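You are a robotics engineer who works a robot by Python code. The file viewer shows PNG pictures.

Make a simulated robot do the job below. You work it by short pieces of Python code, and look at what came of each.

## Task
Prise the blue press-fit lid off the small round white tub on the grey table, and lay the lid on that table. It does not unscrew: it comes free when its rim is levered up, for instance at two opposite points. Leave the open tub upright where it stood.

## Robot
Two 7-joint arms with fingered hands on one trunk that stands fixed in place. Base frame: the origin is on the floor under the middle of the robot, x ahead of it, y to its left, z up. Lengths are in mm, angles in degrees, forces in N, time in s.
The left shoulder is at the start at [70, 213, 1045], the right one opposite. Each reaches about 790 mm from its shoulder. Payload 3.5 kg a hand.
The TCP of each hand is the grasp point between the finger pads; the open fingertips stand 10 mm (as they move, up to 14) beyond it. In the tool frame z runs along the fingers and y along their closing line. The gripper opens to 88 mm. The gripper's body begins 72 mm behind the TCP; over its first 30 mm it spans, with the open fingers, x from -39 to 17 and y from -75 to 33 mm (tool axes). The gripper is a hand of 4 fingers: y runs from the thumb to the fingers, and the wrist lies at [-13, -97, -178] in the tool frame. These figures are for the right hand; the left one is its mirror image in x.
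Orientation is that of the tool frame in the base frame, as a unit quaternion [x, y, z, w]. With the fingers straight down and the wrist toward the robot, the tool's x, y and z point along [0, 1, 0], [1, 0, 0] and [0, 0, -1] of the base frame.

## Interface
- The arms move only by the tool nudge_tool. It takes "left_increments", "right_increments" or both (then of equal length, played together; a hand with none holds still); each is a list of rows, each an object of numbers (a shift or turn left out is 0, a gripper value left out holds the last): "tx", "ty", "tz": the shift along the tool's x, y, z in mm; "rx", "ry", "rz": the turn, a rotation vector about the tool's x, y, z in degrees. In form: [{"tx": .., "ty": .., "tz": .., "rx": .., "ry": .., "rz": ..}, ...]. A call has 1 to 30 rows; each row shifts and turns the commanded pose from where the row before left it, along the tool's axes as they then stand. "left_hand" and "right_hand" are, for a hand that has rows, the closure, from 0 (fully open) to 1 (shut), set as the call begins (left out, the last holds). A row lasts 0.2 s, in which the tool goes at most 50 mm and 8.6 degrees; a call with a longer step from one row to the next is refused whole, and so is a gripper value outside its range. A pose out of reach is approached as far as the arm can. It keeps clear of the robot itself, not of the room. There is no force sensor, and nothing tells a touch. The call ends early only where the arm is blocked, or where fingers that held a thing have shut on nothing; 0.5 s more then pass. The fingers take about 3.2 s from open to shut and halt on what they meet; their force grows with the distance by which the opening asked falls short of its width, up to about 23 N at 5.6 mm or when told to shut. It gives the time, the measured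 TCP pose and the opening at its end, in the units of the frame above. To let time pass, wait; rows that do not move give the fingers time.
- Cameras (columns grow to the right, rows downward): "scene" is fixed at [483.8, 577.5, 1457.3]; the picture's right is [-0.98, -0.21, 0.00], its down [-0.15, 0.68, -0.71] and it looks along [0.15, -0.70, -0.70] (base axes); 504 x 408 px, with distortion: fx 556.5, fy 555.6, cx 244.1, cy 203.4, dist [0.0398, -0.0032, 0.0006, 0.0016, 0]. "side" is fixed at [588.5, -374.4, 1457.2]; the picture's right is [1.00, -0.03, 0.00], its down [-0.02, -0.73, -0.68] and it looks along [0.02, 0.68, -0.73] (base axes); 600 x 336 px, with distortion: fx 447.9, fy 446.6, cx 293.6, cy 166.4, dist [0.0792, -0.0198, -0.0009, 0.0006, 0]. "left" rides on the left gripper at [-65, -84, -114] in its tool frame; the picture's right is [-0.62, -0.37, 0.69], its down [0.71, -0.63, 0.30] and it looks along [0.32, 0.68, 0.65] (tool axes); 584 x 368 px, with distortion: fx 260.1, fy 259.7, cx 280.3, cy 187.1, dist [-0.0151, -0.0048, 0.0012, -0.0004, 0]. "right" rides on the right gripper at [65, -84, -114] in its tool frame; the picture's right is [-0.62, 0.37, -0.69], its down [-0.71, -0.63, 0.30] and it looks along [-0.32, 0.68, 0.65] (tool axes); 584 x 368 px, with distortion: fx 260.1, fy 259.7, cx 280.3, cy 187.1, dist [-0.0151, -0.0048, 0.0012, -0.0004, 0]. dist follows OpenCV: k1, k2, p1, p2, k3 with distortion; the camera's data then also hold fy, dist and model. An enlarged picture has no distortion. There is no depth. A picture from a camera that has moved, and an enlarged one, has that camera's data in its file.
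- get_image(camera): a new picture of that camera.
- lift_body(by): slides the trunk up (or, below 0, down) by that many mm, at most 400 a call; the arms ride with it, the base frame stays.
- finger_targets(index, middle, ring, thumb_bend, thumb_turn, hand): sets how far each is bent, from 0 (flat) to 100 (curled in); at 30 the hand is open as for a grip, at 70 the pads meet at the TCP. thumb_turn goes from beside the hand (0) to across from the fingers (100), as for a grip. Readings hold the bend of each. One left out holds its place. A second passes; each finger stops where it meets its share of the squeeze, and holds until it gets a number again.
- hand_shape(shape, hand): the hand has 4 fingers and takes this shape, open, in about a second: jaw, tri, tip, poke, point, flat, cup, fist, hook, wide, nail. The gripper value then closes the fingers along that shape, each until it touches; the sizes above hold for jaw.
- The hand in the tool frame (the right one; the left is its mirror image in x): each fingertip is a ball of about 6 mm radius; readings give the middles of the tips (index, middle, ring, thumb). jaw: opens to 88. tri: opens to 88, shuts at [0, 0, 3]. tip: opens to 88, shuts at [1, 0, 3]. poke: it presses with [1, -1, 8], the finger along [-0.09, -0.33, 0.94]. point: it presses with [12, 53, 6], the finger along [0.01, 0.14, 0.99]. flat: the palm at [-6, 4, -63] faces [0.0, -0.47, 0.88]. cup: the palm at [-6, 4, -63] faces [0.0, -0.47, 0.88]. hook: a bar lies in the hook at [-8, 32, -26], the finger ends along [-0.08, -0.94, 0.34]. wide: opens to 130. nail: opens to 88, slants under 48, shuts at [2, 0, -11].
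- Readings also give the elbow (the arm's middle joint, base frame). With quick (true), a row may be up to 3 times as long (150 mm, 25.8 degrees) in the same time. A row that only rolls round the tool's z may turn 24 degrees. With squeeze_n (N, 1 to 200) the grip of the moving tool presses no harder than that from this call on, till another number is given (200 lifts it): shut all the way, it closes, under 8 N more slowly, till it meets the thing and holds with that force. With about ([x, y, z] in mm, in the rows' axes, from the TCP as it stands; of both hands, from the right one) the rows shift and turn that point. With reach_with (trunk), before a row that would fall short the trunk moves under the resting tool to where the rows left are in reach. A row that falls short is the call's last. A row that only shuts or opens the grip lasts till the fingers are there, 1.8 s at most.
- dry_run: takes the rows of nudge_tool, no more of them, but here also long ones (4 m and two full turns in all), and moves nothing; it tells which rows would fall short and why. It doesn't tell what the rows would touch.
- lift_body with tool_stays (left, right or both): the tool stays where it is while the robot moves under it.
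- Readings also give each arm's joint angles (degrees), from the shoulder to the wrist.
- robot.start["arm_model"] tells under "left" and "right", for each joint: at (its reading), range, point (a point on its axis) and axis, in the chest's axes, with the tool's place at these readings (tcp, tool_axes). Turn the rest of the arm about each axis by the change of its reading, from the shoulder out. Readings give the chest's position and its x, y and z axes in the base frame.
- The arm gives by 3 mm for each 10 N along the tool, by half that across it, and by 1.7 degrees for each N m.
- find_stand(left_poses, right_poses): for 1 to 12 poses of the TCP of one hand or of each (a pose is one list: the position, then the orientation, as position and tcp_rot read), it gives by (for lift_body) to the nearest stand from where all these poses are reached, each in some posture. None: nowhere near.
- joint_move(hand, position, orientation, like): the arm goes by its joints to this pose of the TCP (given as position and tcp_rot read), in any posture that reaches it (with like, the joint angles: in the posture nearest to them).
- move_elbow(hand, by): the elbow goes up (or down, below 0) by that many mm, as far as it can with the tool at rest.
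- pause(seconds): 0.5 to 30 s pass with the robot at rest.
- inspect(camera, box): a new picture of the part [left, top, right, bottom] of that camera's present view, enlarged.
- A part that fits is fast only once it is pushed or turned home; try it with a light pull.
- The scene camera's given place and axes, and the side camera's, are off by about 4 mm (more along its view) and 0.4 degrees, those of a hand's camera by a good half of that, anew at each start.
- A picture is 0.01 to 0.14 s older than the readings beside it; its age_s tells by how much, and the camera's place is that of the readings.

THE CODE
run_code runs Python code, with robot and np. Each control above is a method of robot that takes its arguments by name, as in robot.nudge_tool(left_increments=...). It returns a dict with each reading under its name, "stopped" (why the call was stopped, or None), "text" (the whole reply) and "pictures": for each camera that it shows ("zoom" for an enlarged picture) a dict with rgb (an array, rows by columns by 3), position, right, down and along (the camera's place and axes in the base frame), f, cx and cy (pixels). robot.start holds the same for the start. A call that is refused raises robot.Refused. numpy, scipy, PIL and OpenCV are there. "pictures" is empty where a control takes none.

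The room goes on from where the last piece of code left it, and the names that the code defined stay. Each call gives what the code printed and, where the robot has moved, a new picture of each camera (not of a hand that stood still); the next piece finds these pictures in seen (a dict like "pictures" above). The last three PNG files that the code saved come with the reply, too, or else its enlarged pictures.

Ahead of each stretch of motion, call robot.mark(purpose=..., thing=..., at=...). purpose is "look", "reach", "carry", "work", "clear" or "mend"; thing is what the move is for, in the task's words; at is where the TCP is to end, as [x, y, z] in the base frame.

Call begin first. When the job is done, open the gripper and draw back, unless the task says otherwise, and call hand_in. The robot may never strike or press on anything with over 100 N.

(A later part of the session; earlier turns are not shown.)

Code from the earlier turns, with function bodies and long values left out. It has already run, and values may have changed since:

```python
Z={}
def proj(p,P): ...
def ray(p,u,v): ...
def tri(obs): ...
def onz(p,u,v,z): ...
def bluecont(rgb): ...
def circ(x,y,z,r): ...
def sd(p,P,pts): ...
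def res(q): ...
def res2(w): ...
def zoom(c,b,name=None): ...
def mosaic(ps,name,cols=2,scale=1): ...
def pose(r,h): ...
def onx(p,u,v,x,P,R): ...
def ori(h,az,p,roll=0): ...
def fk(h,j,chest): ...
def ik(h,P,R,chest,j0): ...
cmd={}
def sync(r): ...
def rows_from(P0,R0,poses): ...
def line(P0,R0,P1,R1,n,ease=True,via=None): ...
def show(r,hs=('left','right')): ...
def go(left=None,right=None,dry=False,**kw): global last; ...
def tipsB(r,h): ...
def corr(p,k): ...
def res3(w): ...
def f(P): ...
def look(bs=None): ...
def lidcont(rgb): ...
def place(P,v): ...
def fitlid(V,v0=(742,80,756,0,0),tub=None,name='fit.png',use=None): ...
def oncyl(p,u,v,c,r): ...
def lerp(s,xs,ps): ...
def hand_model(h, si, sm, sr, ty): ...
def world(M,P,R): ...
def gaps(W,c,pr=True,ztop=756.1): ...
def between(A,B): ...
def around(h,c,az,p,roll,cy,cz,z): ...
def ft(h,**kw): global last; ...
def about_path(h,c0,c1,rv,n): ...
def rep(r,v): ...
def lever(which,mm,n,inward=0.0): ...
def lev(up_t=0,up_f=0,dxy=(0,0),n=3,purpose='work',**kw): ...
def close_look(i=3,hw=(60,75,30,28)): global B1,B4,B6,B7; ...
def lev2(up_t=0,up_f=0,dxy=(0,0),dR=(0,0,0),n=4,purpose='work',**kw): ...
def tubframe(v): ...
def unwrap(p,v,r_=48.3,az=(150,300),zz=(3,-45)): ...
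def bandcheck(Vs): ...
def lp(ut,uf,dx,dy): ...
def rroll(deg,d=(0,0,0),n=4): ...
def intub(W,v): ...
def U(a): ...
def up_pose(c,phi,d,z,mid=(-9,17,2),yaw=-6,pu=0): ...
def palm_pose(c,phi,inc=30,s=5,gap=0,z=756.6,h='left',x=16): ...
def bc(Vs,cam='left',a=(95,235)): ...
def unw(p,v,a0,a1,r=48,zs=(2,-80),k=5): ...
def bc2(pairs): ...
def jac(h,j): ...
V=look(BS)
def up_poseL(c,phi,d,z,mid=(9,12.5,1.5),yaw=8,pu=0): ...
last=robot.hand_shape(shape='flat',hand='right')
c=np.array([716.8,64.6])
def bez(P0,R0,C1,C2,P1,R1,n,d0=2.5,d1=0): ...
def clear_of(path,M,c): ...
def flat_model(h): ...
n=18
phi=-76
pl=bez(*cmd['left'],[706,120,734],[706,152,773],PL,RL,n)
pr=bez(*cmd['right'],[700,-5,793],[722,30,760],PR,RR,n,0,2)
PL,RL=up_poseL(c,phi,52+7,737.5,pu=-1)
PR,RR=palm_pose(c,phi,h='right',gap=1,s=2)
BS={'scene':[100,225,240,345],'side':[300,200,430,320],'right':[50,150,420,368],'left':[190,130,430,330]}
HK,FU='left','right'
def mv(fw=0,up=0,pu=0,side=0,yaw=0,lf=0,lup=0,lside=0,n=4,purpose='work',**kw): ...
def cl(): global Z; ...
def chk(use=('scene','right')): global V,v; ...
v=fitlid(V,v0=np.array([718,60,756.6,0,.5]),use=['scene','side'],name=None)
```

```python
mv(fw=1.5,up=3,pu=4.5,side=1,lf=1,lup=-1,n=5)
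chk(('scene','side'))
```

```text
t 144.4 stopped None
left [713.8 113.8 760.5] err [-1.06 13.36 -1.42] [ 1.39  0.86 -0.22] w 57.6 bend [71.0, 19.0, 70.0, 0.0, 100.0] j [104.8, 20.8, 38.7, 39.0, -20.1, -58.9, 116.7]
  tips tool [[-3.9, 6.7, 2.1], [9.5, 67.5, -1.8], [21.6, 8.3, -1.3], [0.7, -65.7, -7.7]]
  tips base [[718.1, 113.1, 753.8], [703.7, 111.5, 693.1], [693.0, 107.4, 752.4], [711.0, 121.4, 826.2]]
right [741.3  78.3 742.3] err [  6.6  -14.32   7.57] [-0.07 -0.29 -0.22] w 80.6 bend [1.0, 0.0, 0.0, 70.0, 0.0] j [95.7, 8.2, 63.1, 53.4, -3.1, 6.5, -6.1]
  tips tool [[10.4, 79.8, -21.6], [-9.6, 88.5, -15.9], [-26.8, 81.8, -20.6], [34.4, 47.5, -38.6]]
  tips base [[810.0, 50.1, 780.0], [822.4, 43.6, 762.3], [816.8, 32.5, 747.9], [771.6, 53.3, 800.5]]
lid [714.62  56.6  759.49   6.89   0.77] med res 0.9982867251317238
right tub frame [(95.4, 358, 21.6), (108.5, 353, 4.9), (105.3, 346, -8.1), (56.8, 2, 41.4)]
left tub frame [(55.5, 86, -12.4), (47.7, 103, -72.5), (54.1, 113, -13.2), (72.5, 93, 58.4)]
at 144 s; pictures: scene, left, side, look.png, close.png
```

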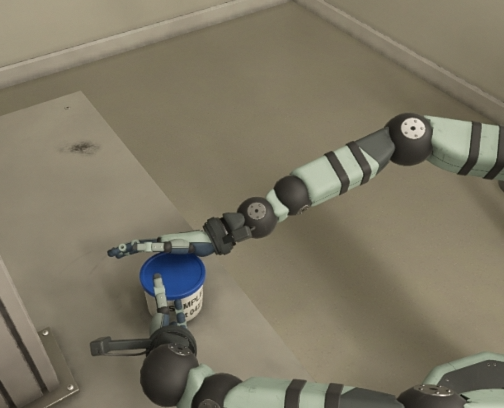

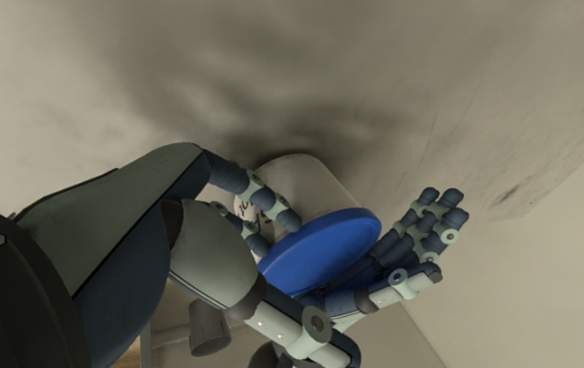

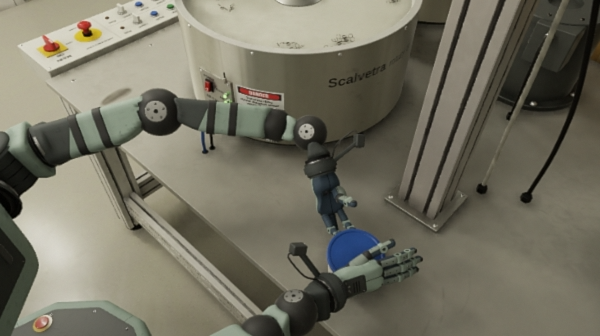

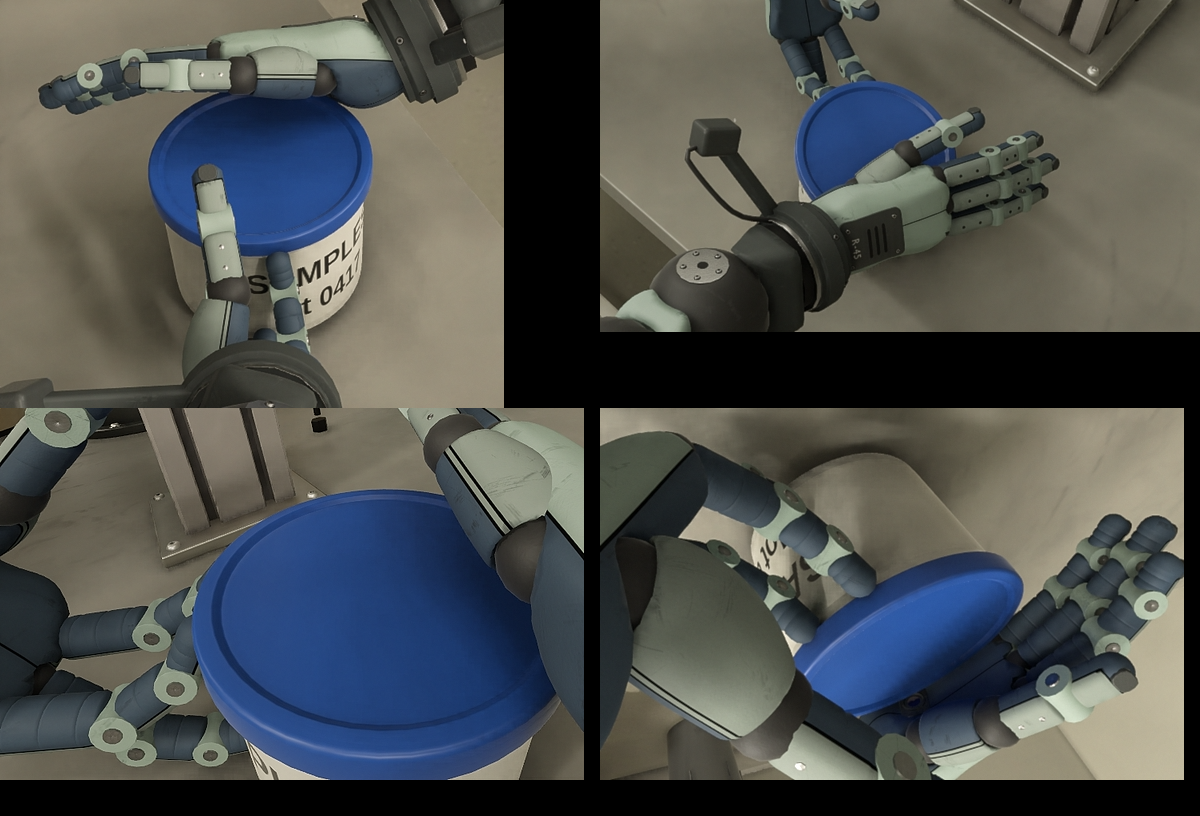

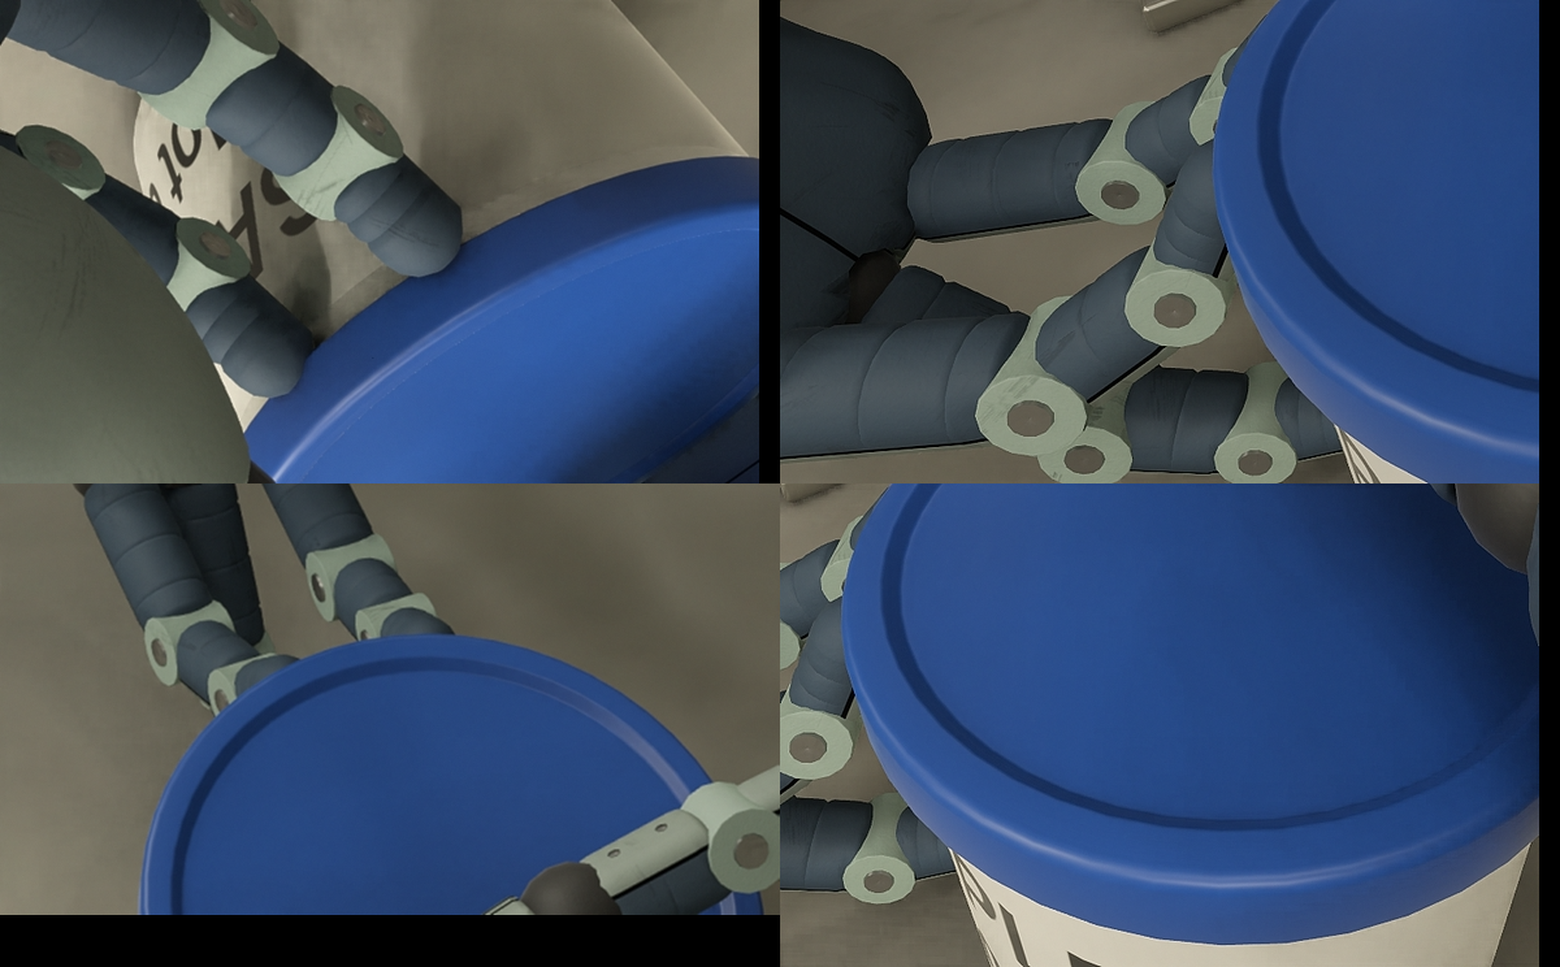

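```python
c=np.array([714.3,65.3])
PL,RL=up_poseL(c,phi,52+5,737.5,pu=-1.5,yaw=7);PR,RR=palm_pose(c,phi,h='right',gap=0,s=3)
P0=cmd['left'][0]
robot.mark(purpose='mend',thing='rim of the blue lid',at=PL.tolist())
go(line(*cmd['left'],PL,RL,7,via=P0-12*U(phi)+[0,0,-8]),line(*cmd['right'],PR,RR,7))
ft('left',index=57,middle=32,ring=57)
v=np.r_[c,756.6,0,.5];chk(('scene','side'))
```

```text
t 146.3 stopped None
left [709.9 127.6 752.1] err [1.41 2.67 2.07] [ 0.15 -0.   -0.05] w 56.5 bend [71.0, 21.0, 64.0, 0.0, 100.0] j [106.8, 22.3, 35.3, 42.6, -20.1, -57.1, 115.7]
  tips tool [[-4.2, 5.5, 1.0], [3.6, 62.5, -2.2], [22.2, 13.8, 0.2], [0.7, -65.7, -7.7]]
  tips base [[714.1, 128.3, 746.6], [705.2, 130.1, 689.7], [689.1, 119.8, 738.3], [707.1, 132.8, 818.0]]
right [735.   76.  741.7] err [-0.35 -0.58 -0.03] [0.3  0.09 0.07] w 80.6 bend [1.0, 0.0, 0.0, 70.0, 0.0] j [96.4, 9.8, 63.0, 56.7, -3.3, 7.7, -5.9]
  tips tool [[10.4, 79.8, -21.6], [-9.6, 88.5, -15.9], [-26.8, 81.8, -20.6], [34.4, 47.5, -38.6]]
  tips base [[804.1, 47.9, 778.8], [816.4, 41.6, 760.9], [810.8, 30.5, 746.5], [765.8, 50.7, 799.5]]
t 147.2 stopped None
left [709.7 128.1 752.4] err [1.21 3.17 2.37] [ 0.   -0.11  0.03] w 72.4 bend [56.0, 32.0, 56.0, 0.0, 100.0] j [106.9, 22.3, 35.3, 42.7, -20.1, -57.0, 115.7]
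  tips tool [[-5.1, 20.7, 2.9], [9.0, 47.6, 3.1], [23.1, 22.3, -0.2], [0.7, -65.7, -7.7]]
  tips base [[715.3, 127.7, 731.6], [702.1, 123.1, 704.7], [687.9, 120.5, 730.1], [706.8, 133.4, 818.3]]
right [735.1  75.8 741.8] err [-0.25 -0.78  0.07] [ 0.17 -0.    0.09] w 80.6 bend [1.0, 0.0, 0.0, 70.0, 0.0] j [96.4, 9.8, 63.0, 56.7, -3.3, 7.7, -5.9]
  tips tool [[10.4, 79.8, -21.6], [-9.6, 88.5, -15.9], [-26.8, 81.8, -20.6], [34.4, 47.5, -38.6]]
  tips base [[804.2, 47.8, 779.0], [816.5, 41.5, 761.2], [810.9, 30.4, 746.8], [765.8, 50.7, 799.7]]
lid [712.11  63.47 755.75   0.62   0.92] med res 0.5684995619882809
right tub frame [(93.2, 350, 24.1), (106.6, 348, 6.5), (104.3, 341, -7.8), (54.8, 347, 44.5)]
left tub frame [(64.1, 87, -24.8), (59.9, 99, -51.7), (61.7, 113, -26.5), (70.9, 95, 61.7)]
at 147 s; pictures: scene, right, left, side, look.png, close.png
```

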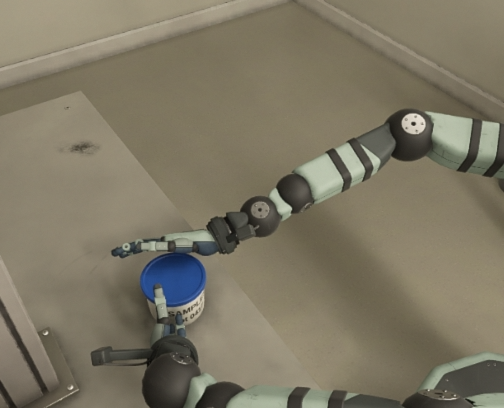

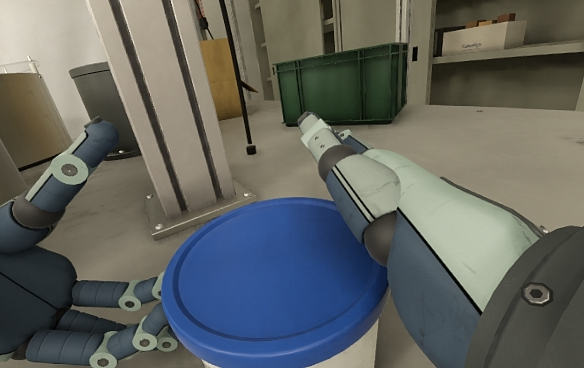

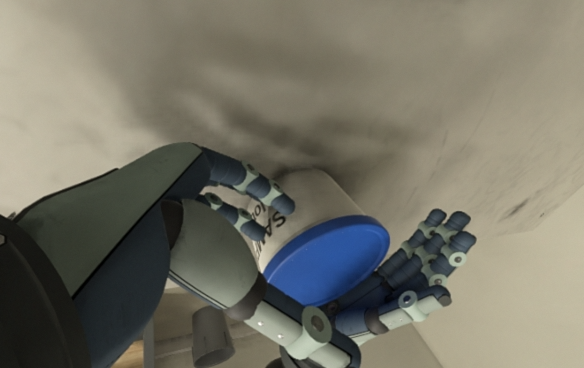

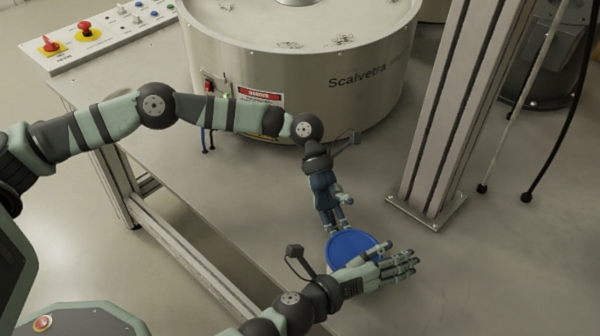

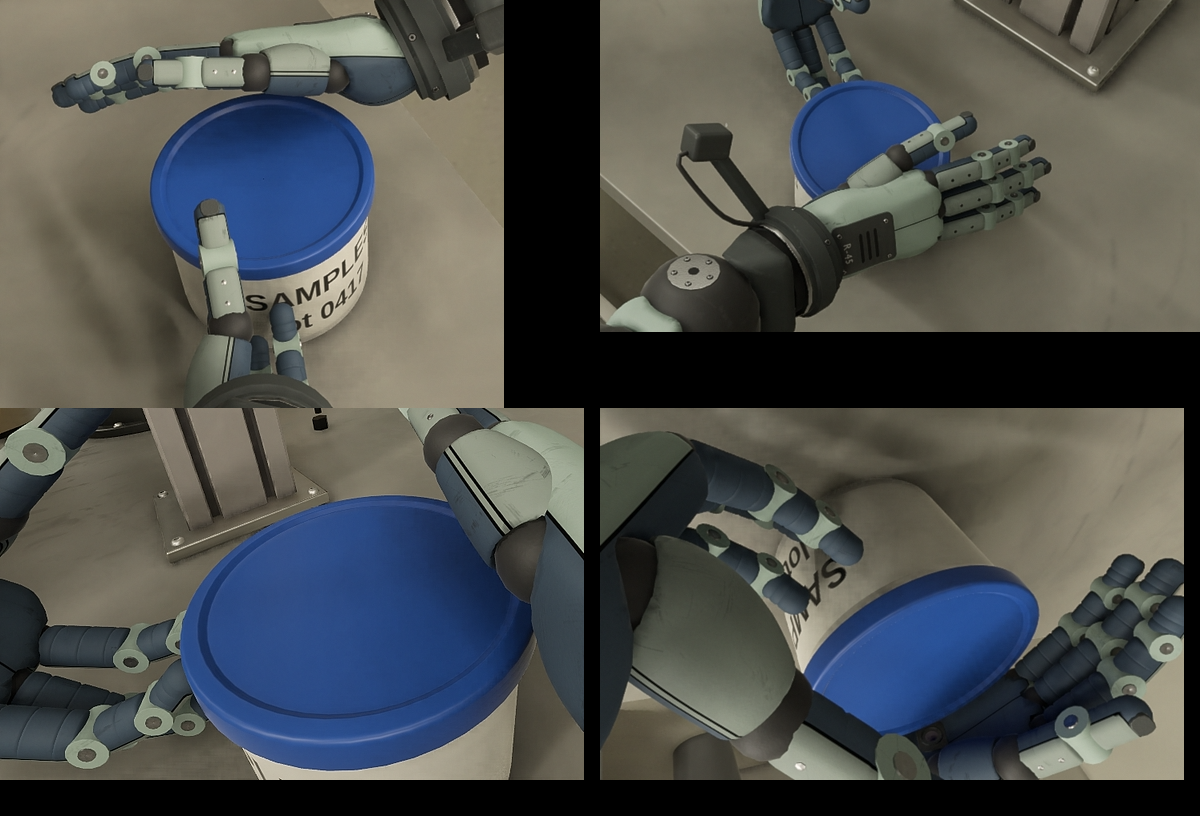

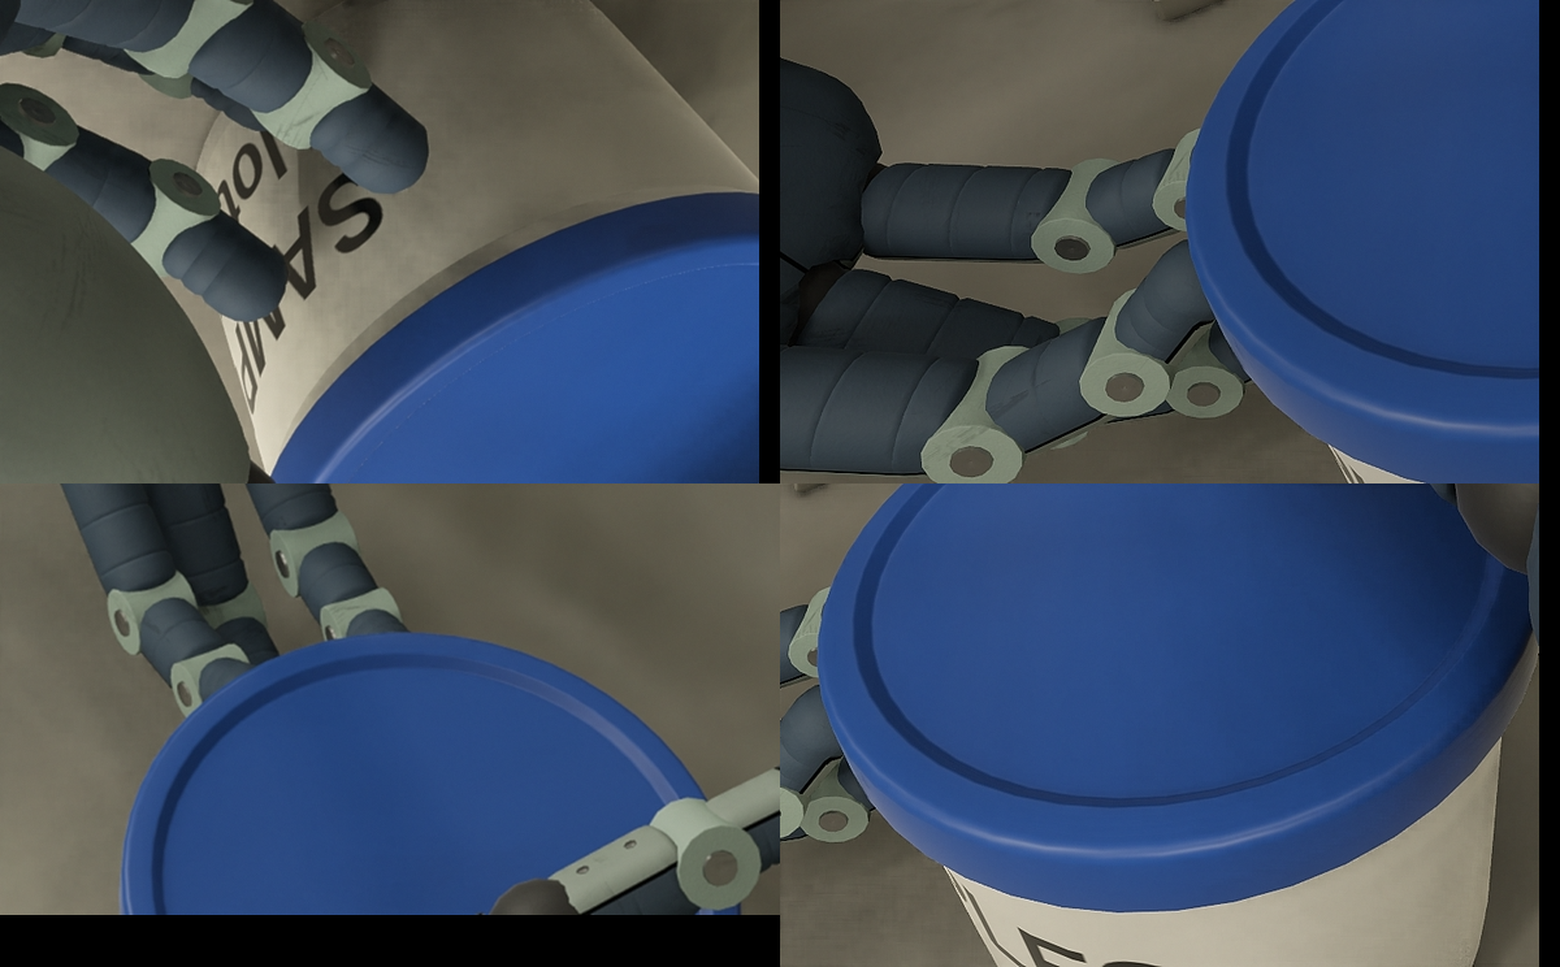

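```python
mv(fw=23,up=8,side=4,lf=17,lup=-5,lside=2.5,n=7)
ft('left',index=69,ring=69)
chk(('scene','side'))
```

```text
t 149.1 stopped None
left [706.7 114.  755.7] err [-3.48 12.36 -2.33] [ 1.49  0.74 -0.05] w 71.6 bend [57.0, 31.0, 59.0, 0.0, 100.0] j [108.9, 20.9, 34.1, 44.6, -18.3, -56.2, 116.3]
  tips tool [[-5.7, 20.2, 2.9], [7.8, 48.8, 3.9], [22.6, 19.0, -0.1], [0.7, -65.7, -7.7]]
  tips base [[712.6, 114.4, 735.4], [699.7, 110.0, 706.8], [685.1, 107.0, 736.8], [704.8, 117.6, 821.7]]
right [734.1  79.  743.9] err [  5.29 -13.47   7.17] [-0.07 -0.29 -0.22] w 80.6 bend [1.0, 0.0, 0.0, 70.0, 0.0] j [96.6, 9.1, 62.8, 56.5, -2.9, 8.4, -5.7]
  tips tool [[10.4, 79.8, -21.6], [-9.6, 88.5, -15.9], [-26.8, 81.8, -20.6], [34.4, 47.5, -38.6]]
  tips base [[802.8, 50.8, 781.6], [815.2, 44.3, 763.9], [809.6, 33.2, 749.5], [764.4, 54.0, 802.1]]
t 150.4 stopped None
left [707.1 114.2 755.7] err [-3.08 12.56 -2.33] [ 1.11  0.59 -0.14] w 54.8 bend [71.0, 28.0, 67.0, 0.0, 100.0] j [108.7, 21.1, 34.4, 44.5, -18.6, -56.2, 116.2]
  tips tool [[-5.4, 3.8, 1.7], [6.6, 53.1, 2.8], [25.9, 8.1, 0.8], [0.7, -65.7, -7.7]]
  tips base [[712.7, 114.7, 751.8], [700.9, 111.6, 702.5], [683.0, 104.6, 747.6], [705.0, 118.3, 821.7]]
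right [734.9  77.4 742.1] err [  6.09 -15.07   5.37] [-0.07 -0.15 -0.14] w 80.6 bend [1.0, 0.0, 0.0, 70.0, 0.0] j [96.6, 9.3, 62.8, 56.4, -3.1, 8.1, -5.8]
  tips tool [[10.4, 79.8, -21.6], [-9.6, 88.5, -15.9], [-26.8, 81.8, -20.6], [34.4, 47.5, -38.6]]
  tips base [[803.8, 49.3, 779.6], [816.1, 42.8, 761.9], [810.5, 31.7, 747.5], [765.4, 52.4, 800.2]]
lid [711.08  57.67 755.66   7.06   2.31] med res 2.5892330560049572
right tub frame [(92.0, 357, 27.7), (105.6, 353, 11.3), (103.1, 345, -1.8), (52.8, 0, 46.6)]
left tub frame [(56.2, 88, -10.8), (47.7, 100, -59.6), (53.3, 121, -14.6), (68.7, 97, 57.9)]
at 151 s; pictures: scene, left, side, look.png, close.png
```

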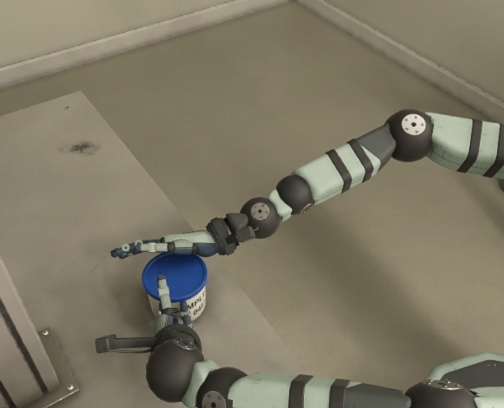

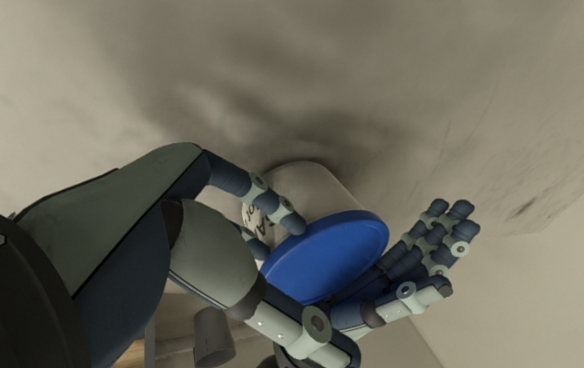

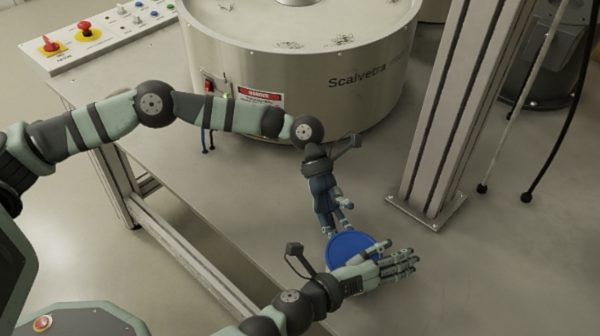

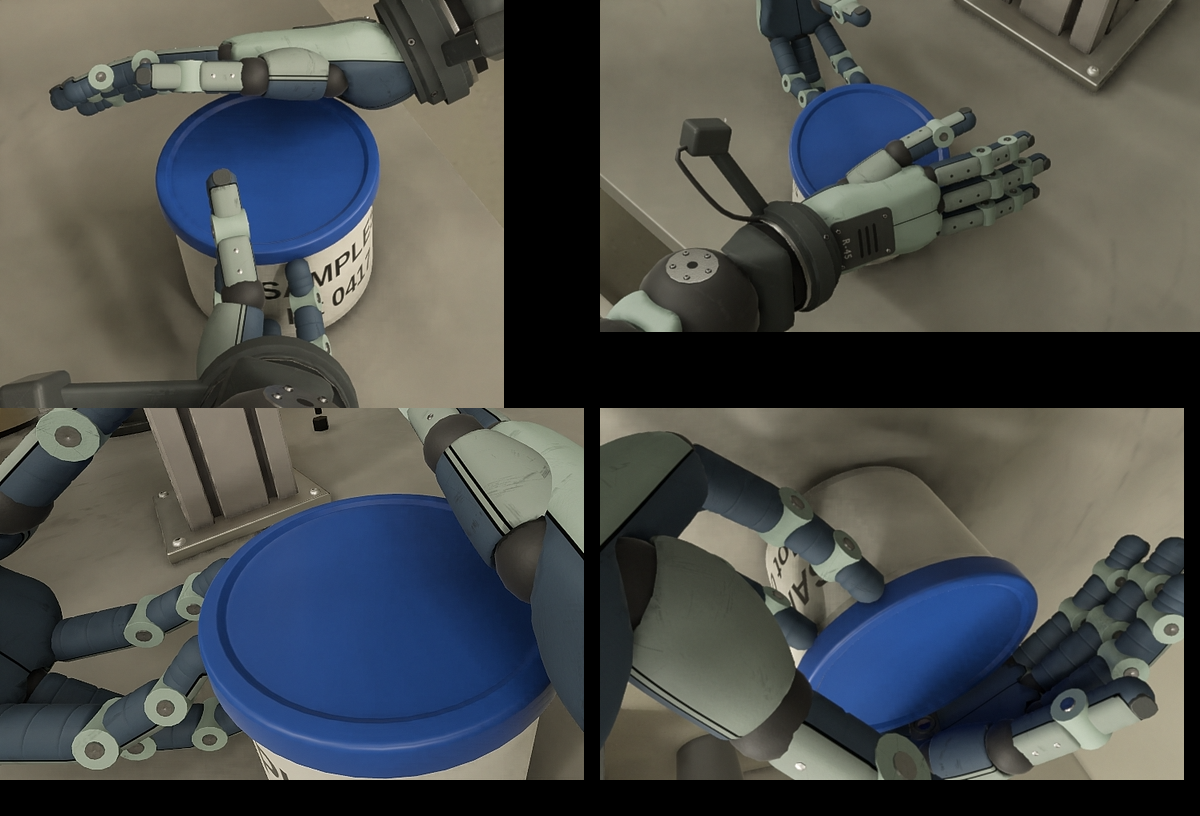

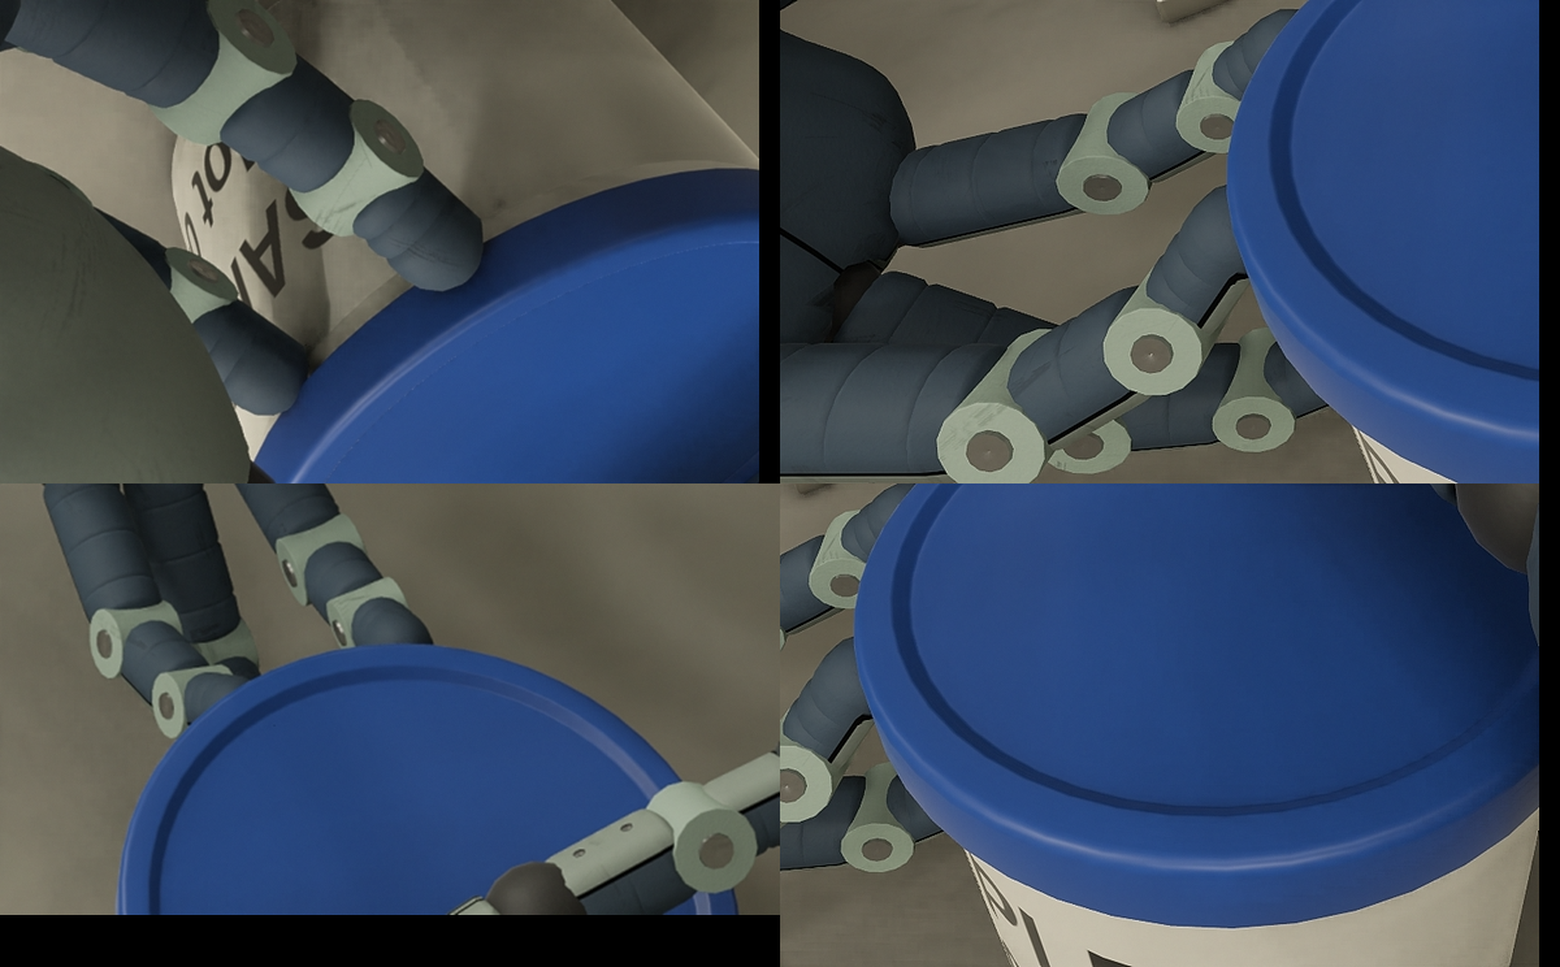

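```python
ft('left',index=62)
mv(fw=3,up=0,pu=-3,yaw=-2,lf=2,lup=-1,n=3)
ft('left',index=68)
chk(('scene','side'));vr=fitlid(V,v0=v,use=['right'],name=None)
```

```text
t 151.5 stopped None
left [707.2 114.6 754.9] err [-2.98 12.96 -3.13] [ 1.41  0.73 -0.06] w 65.8 bend [62.0, 32.0, 68.0, 0.0, 100.0] j [108.8, 21.0, 34.2, 44.7, -18.5, -56.2, 116.1]
  tips tool [[-6.2, 14.7, 2.9], [13.9, 46.7, 3.2], [27.4, 6.7, 0.8], [0.7, -65.7, -7.7]]
  tips base [[713.7, 114.8, 740.0], [694.3, 108.9, 708.1], [681.7, 104.4, 748.2], [705.2, 118.3, 820.9]]
right [735.   77.3 742.2] err [  6.19 -15.17   5.47] [-0.07 -0.15 -0.14] w 80.6 bend [1.0, 0.0, 0.0, 70.0, 0.0] j [96.6, 9.3, 62.8, 56.5, -3.1, 8.2, -5.8]
  tips tool [[10.4, 79.8, -21.6], [-9.6, 88.5, -15.9], [-26.8, 81.8, -20.6], [34.4, 47.5, -38.6]]
  tips base [[803.9, 49.2, 779.7], [816.2, 42.7, 762.0], [810.6, 31.6, 747.6], [765.5, 52.3, 800.3]]
t 152.4 stopped None
left [709.3 112.3 755.8] err [-1.9  14.45 -2.34] [ 1.2   0.59 -0.08] w 65.4 bend [62.0, 33.0, 70.0, 0.0, 100.0] j [107.3, 18.4, 34.4, 38.7, -17.3, -61.3, 115.5]
  tips tool [[-4.7, 15.1, 4.1], [13.7, 45.4, 4.1], [26.6, 5.8, 1.2], [0.7, -65.7, -7.7]]
  tips base [[714.6, 111.4, 740.4], [696.3, 108.4, 710.2], [684.3, 103.1, 749.8], [708.2, 113.0, 821.9]]
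right [736.1  75.8 743.2] err [  7.78 -18.62   7.47] [ 0.   -0.22 -0.17] w 80.6 bend [1.0, 0.0, 0.0, 70.0, 0.0] j [96.6, 9.5, 62.7, 56.4, -3.2, 8.1, -5.8]
  tips tool [[10.4, 79.8, -21.6], [-9.6, 88.5, -15.9], [-26.8, 81.8, -20.6], [34.4, 47.5, -38.6]]
  tips base [[804.9, 47.6, 780.8], [817.2, 41.2, 763.1], [811.7, 30.0, 748.6], [766.5, 50.7, 801.3]]
t 153.6 stopped None
left [709.3 112.3 755.7] err [-1.9  14.45 -2.44] [ 1.2   0.59 -0.08] w 59.6 bend [67.0, 33.0, 70.0, 0.0, 100.0] j [107.3, 18.4, 34.5, 38.6, -17.3, -61.3, 115.4]
  tips tool [[-5.4, 8.5, 4.1], [13.7, 45.4, 4.1], [26.6, 5.8, 1.2], [0.7, -65.7, -7.7]]
  tips base [[715.5, 111.0, 746.8], [696.3, 108.4, 710.1], [684.3, 103.1, 749.7], [708.2, 113.0, 821.8]]
right [736.1  75.8 743.3] err [  7.78 -18.62   7.57] [ 0.   -0.22 -0.17] w 80.6 bend [1.0, 0.0, 0.0, 70.0, 0.0] j [96.6, 9.4, 62.7, 56.4, -3.2, 8.0, -5.8]
  tips tool [[10.4, 79.8, -21.6], [-9.6, 88.5, -15.9], [-26.8, 81.8, -20.6], [34.4, 47.5, -38.6]]
  tips base [[804.9, 47.6, 780.9], [817.2, 41.2, 763.2], [811.7, 30.0, 748.7], [766.5, 50.7, 801.4]]
lid [712.15  55.8  758.24   3.99   3.21] med res 1.022797631430107
right tub frame [(91.8, 356, 27.5), (105.7, 352, 10.9), (103.2, 345, -3.0), (52.3, 358, 45.9)]
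left tub frame [(54.4, 86, -15.0), (50.9, 105, -52.4), (54.0, 120, -13.1), (61.8, 96, 59.2)]
lid [712.21  54.35 758.37   3.41   2.66] med res 0.5384835948867894
at 154 s; pictures: scene, left, side, look.png, close.png
```

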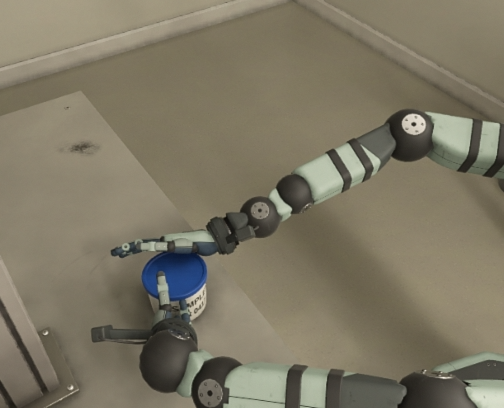

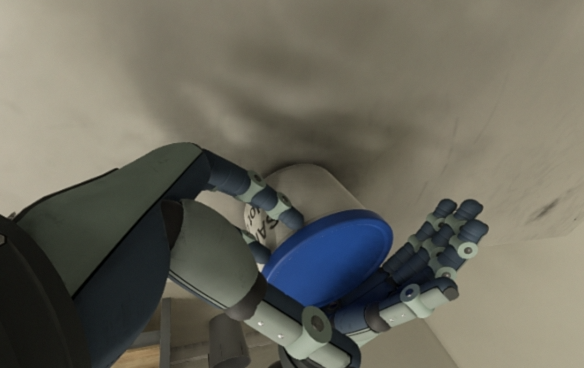

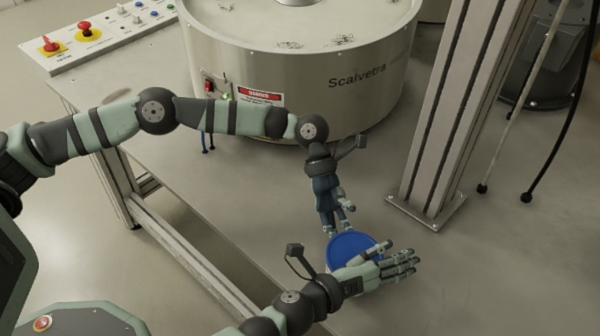

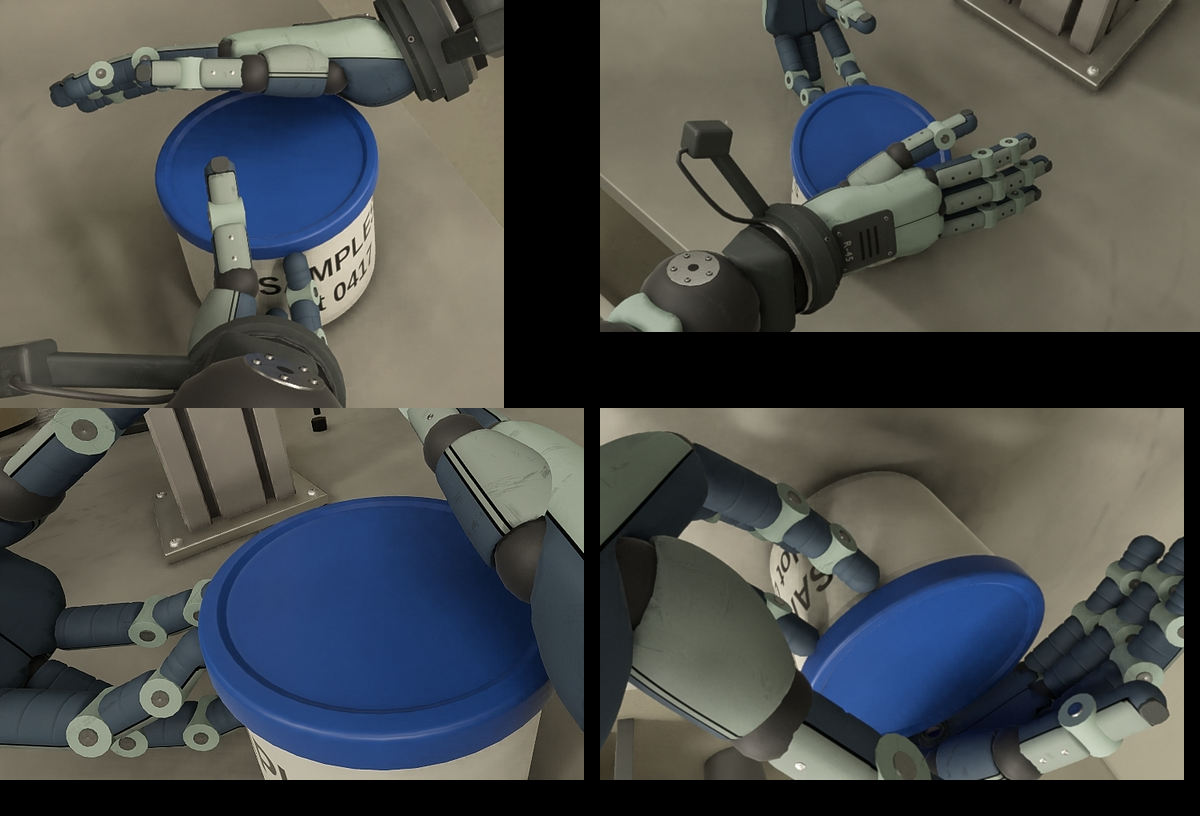

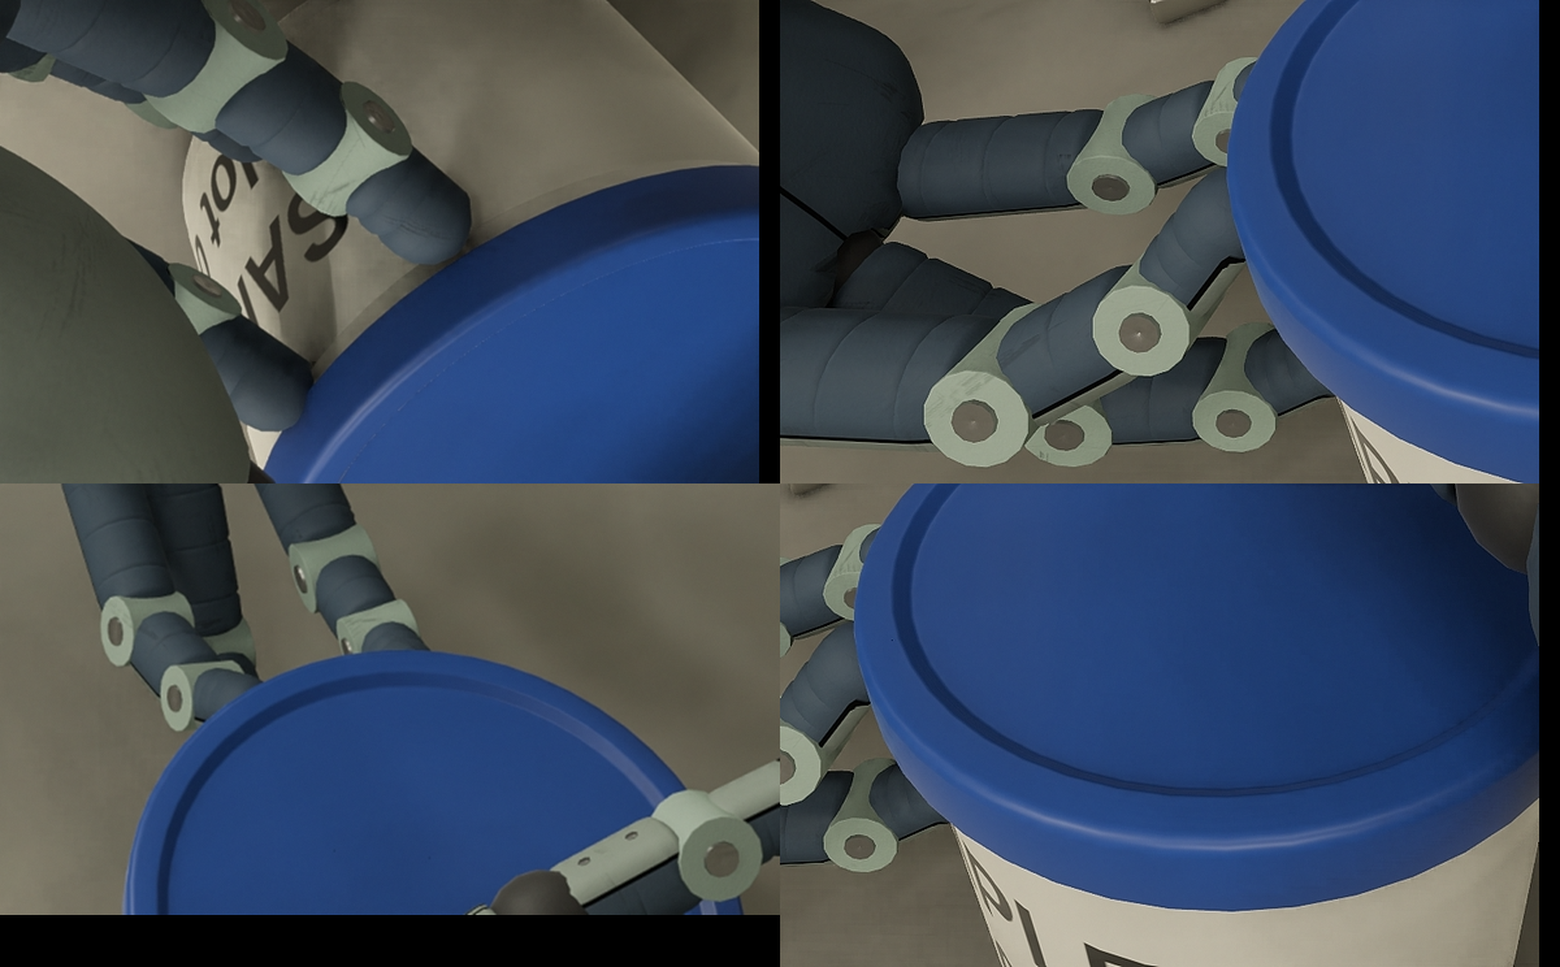

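```python
mv(fw=0,up=8,pu=1.5,lf=0,lup=-1,n=4)
chk(('scene','side','right'))
```

```text
t 154.8 stopped None
left [709.  113.7 762. ] err [-2.15 15.67 -4.07] [1.95 1.24 0.01] w 59.4 bend [68.0, 30.0, 66.0, 0.0, 100.0] j [107.0, 18.6, 35.8, 37.3, -17.1, -62.9, 115.6]
  tips tool [[-4.8, 8.4, 2.6], [14.3, 49.4, 3.1], [27.4, 7.6, 1.3], [0.7, -65.7, -7.7]]
  tips base [[714.1, 113.5, 753.4], [694.7, 110.3, 712.6], [683.2, 104.2, 754.5], [708.2, 115.2, 828.1]]
right [735.8  76.  741.5] err [  7.48 -18.42   6.77] [-0.14 -0.36 -0.27] w 80.6 bend [1.0, 0.0, 0.0, 70.0, 0.0] j [96.6, 9.5, 62.6, 56.7, -3.3, 8.3, -5.9]
  tips tool [[10.4, 79.8, -21.6], [-9.6, 88.5, -15.9], [-26.8, 81.8, -20.6], [34.4, 47.5, -38.6]]
  tips base [[804.5, 47.8, 779.3], [816.8, 41.3, 761.6], [811.3, 30.1, 747.2], [766.0, 51.0, 799.8]]
lid [712.39  53.97 761.94   5.09   4.45] med res 2.235442731215495
right tub frame [(90.8, 357, 24.2), (104.9, 353, 8.0), (102.6, 346, -5.7), (50.9, 1, 41.5)]
left tub frame [(58.6, 88, -13.7), (53.6, 105, -55.2), (56.9, 120, -13.9), (67.4, 97, 60.1)]
at 155 s; pictures: scene, left, side, look.png, close.png
```

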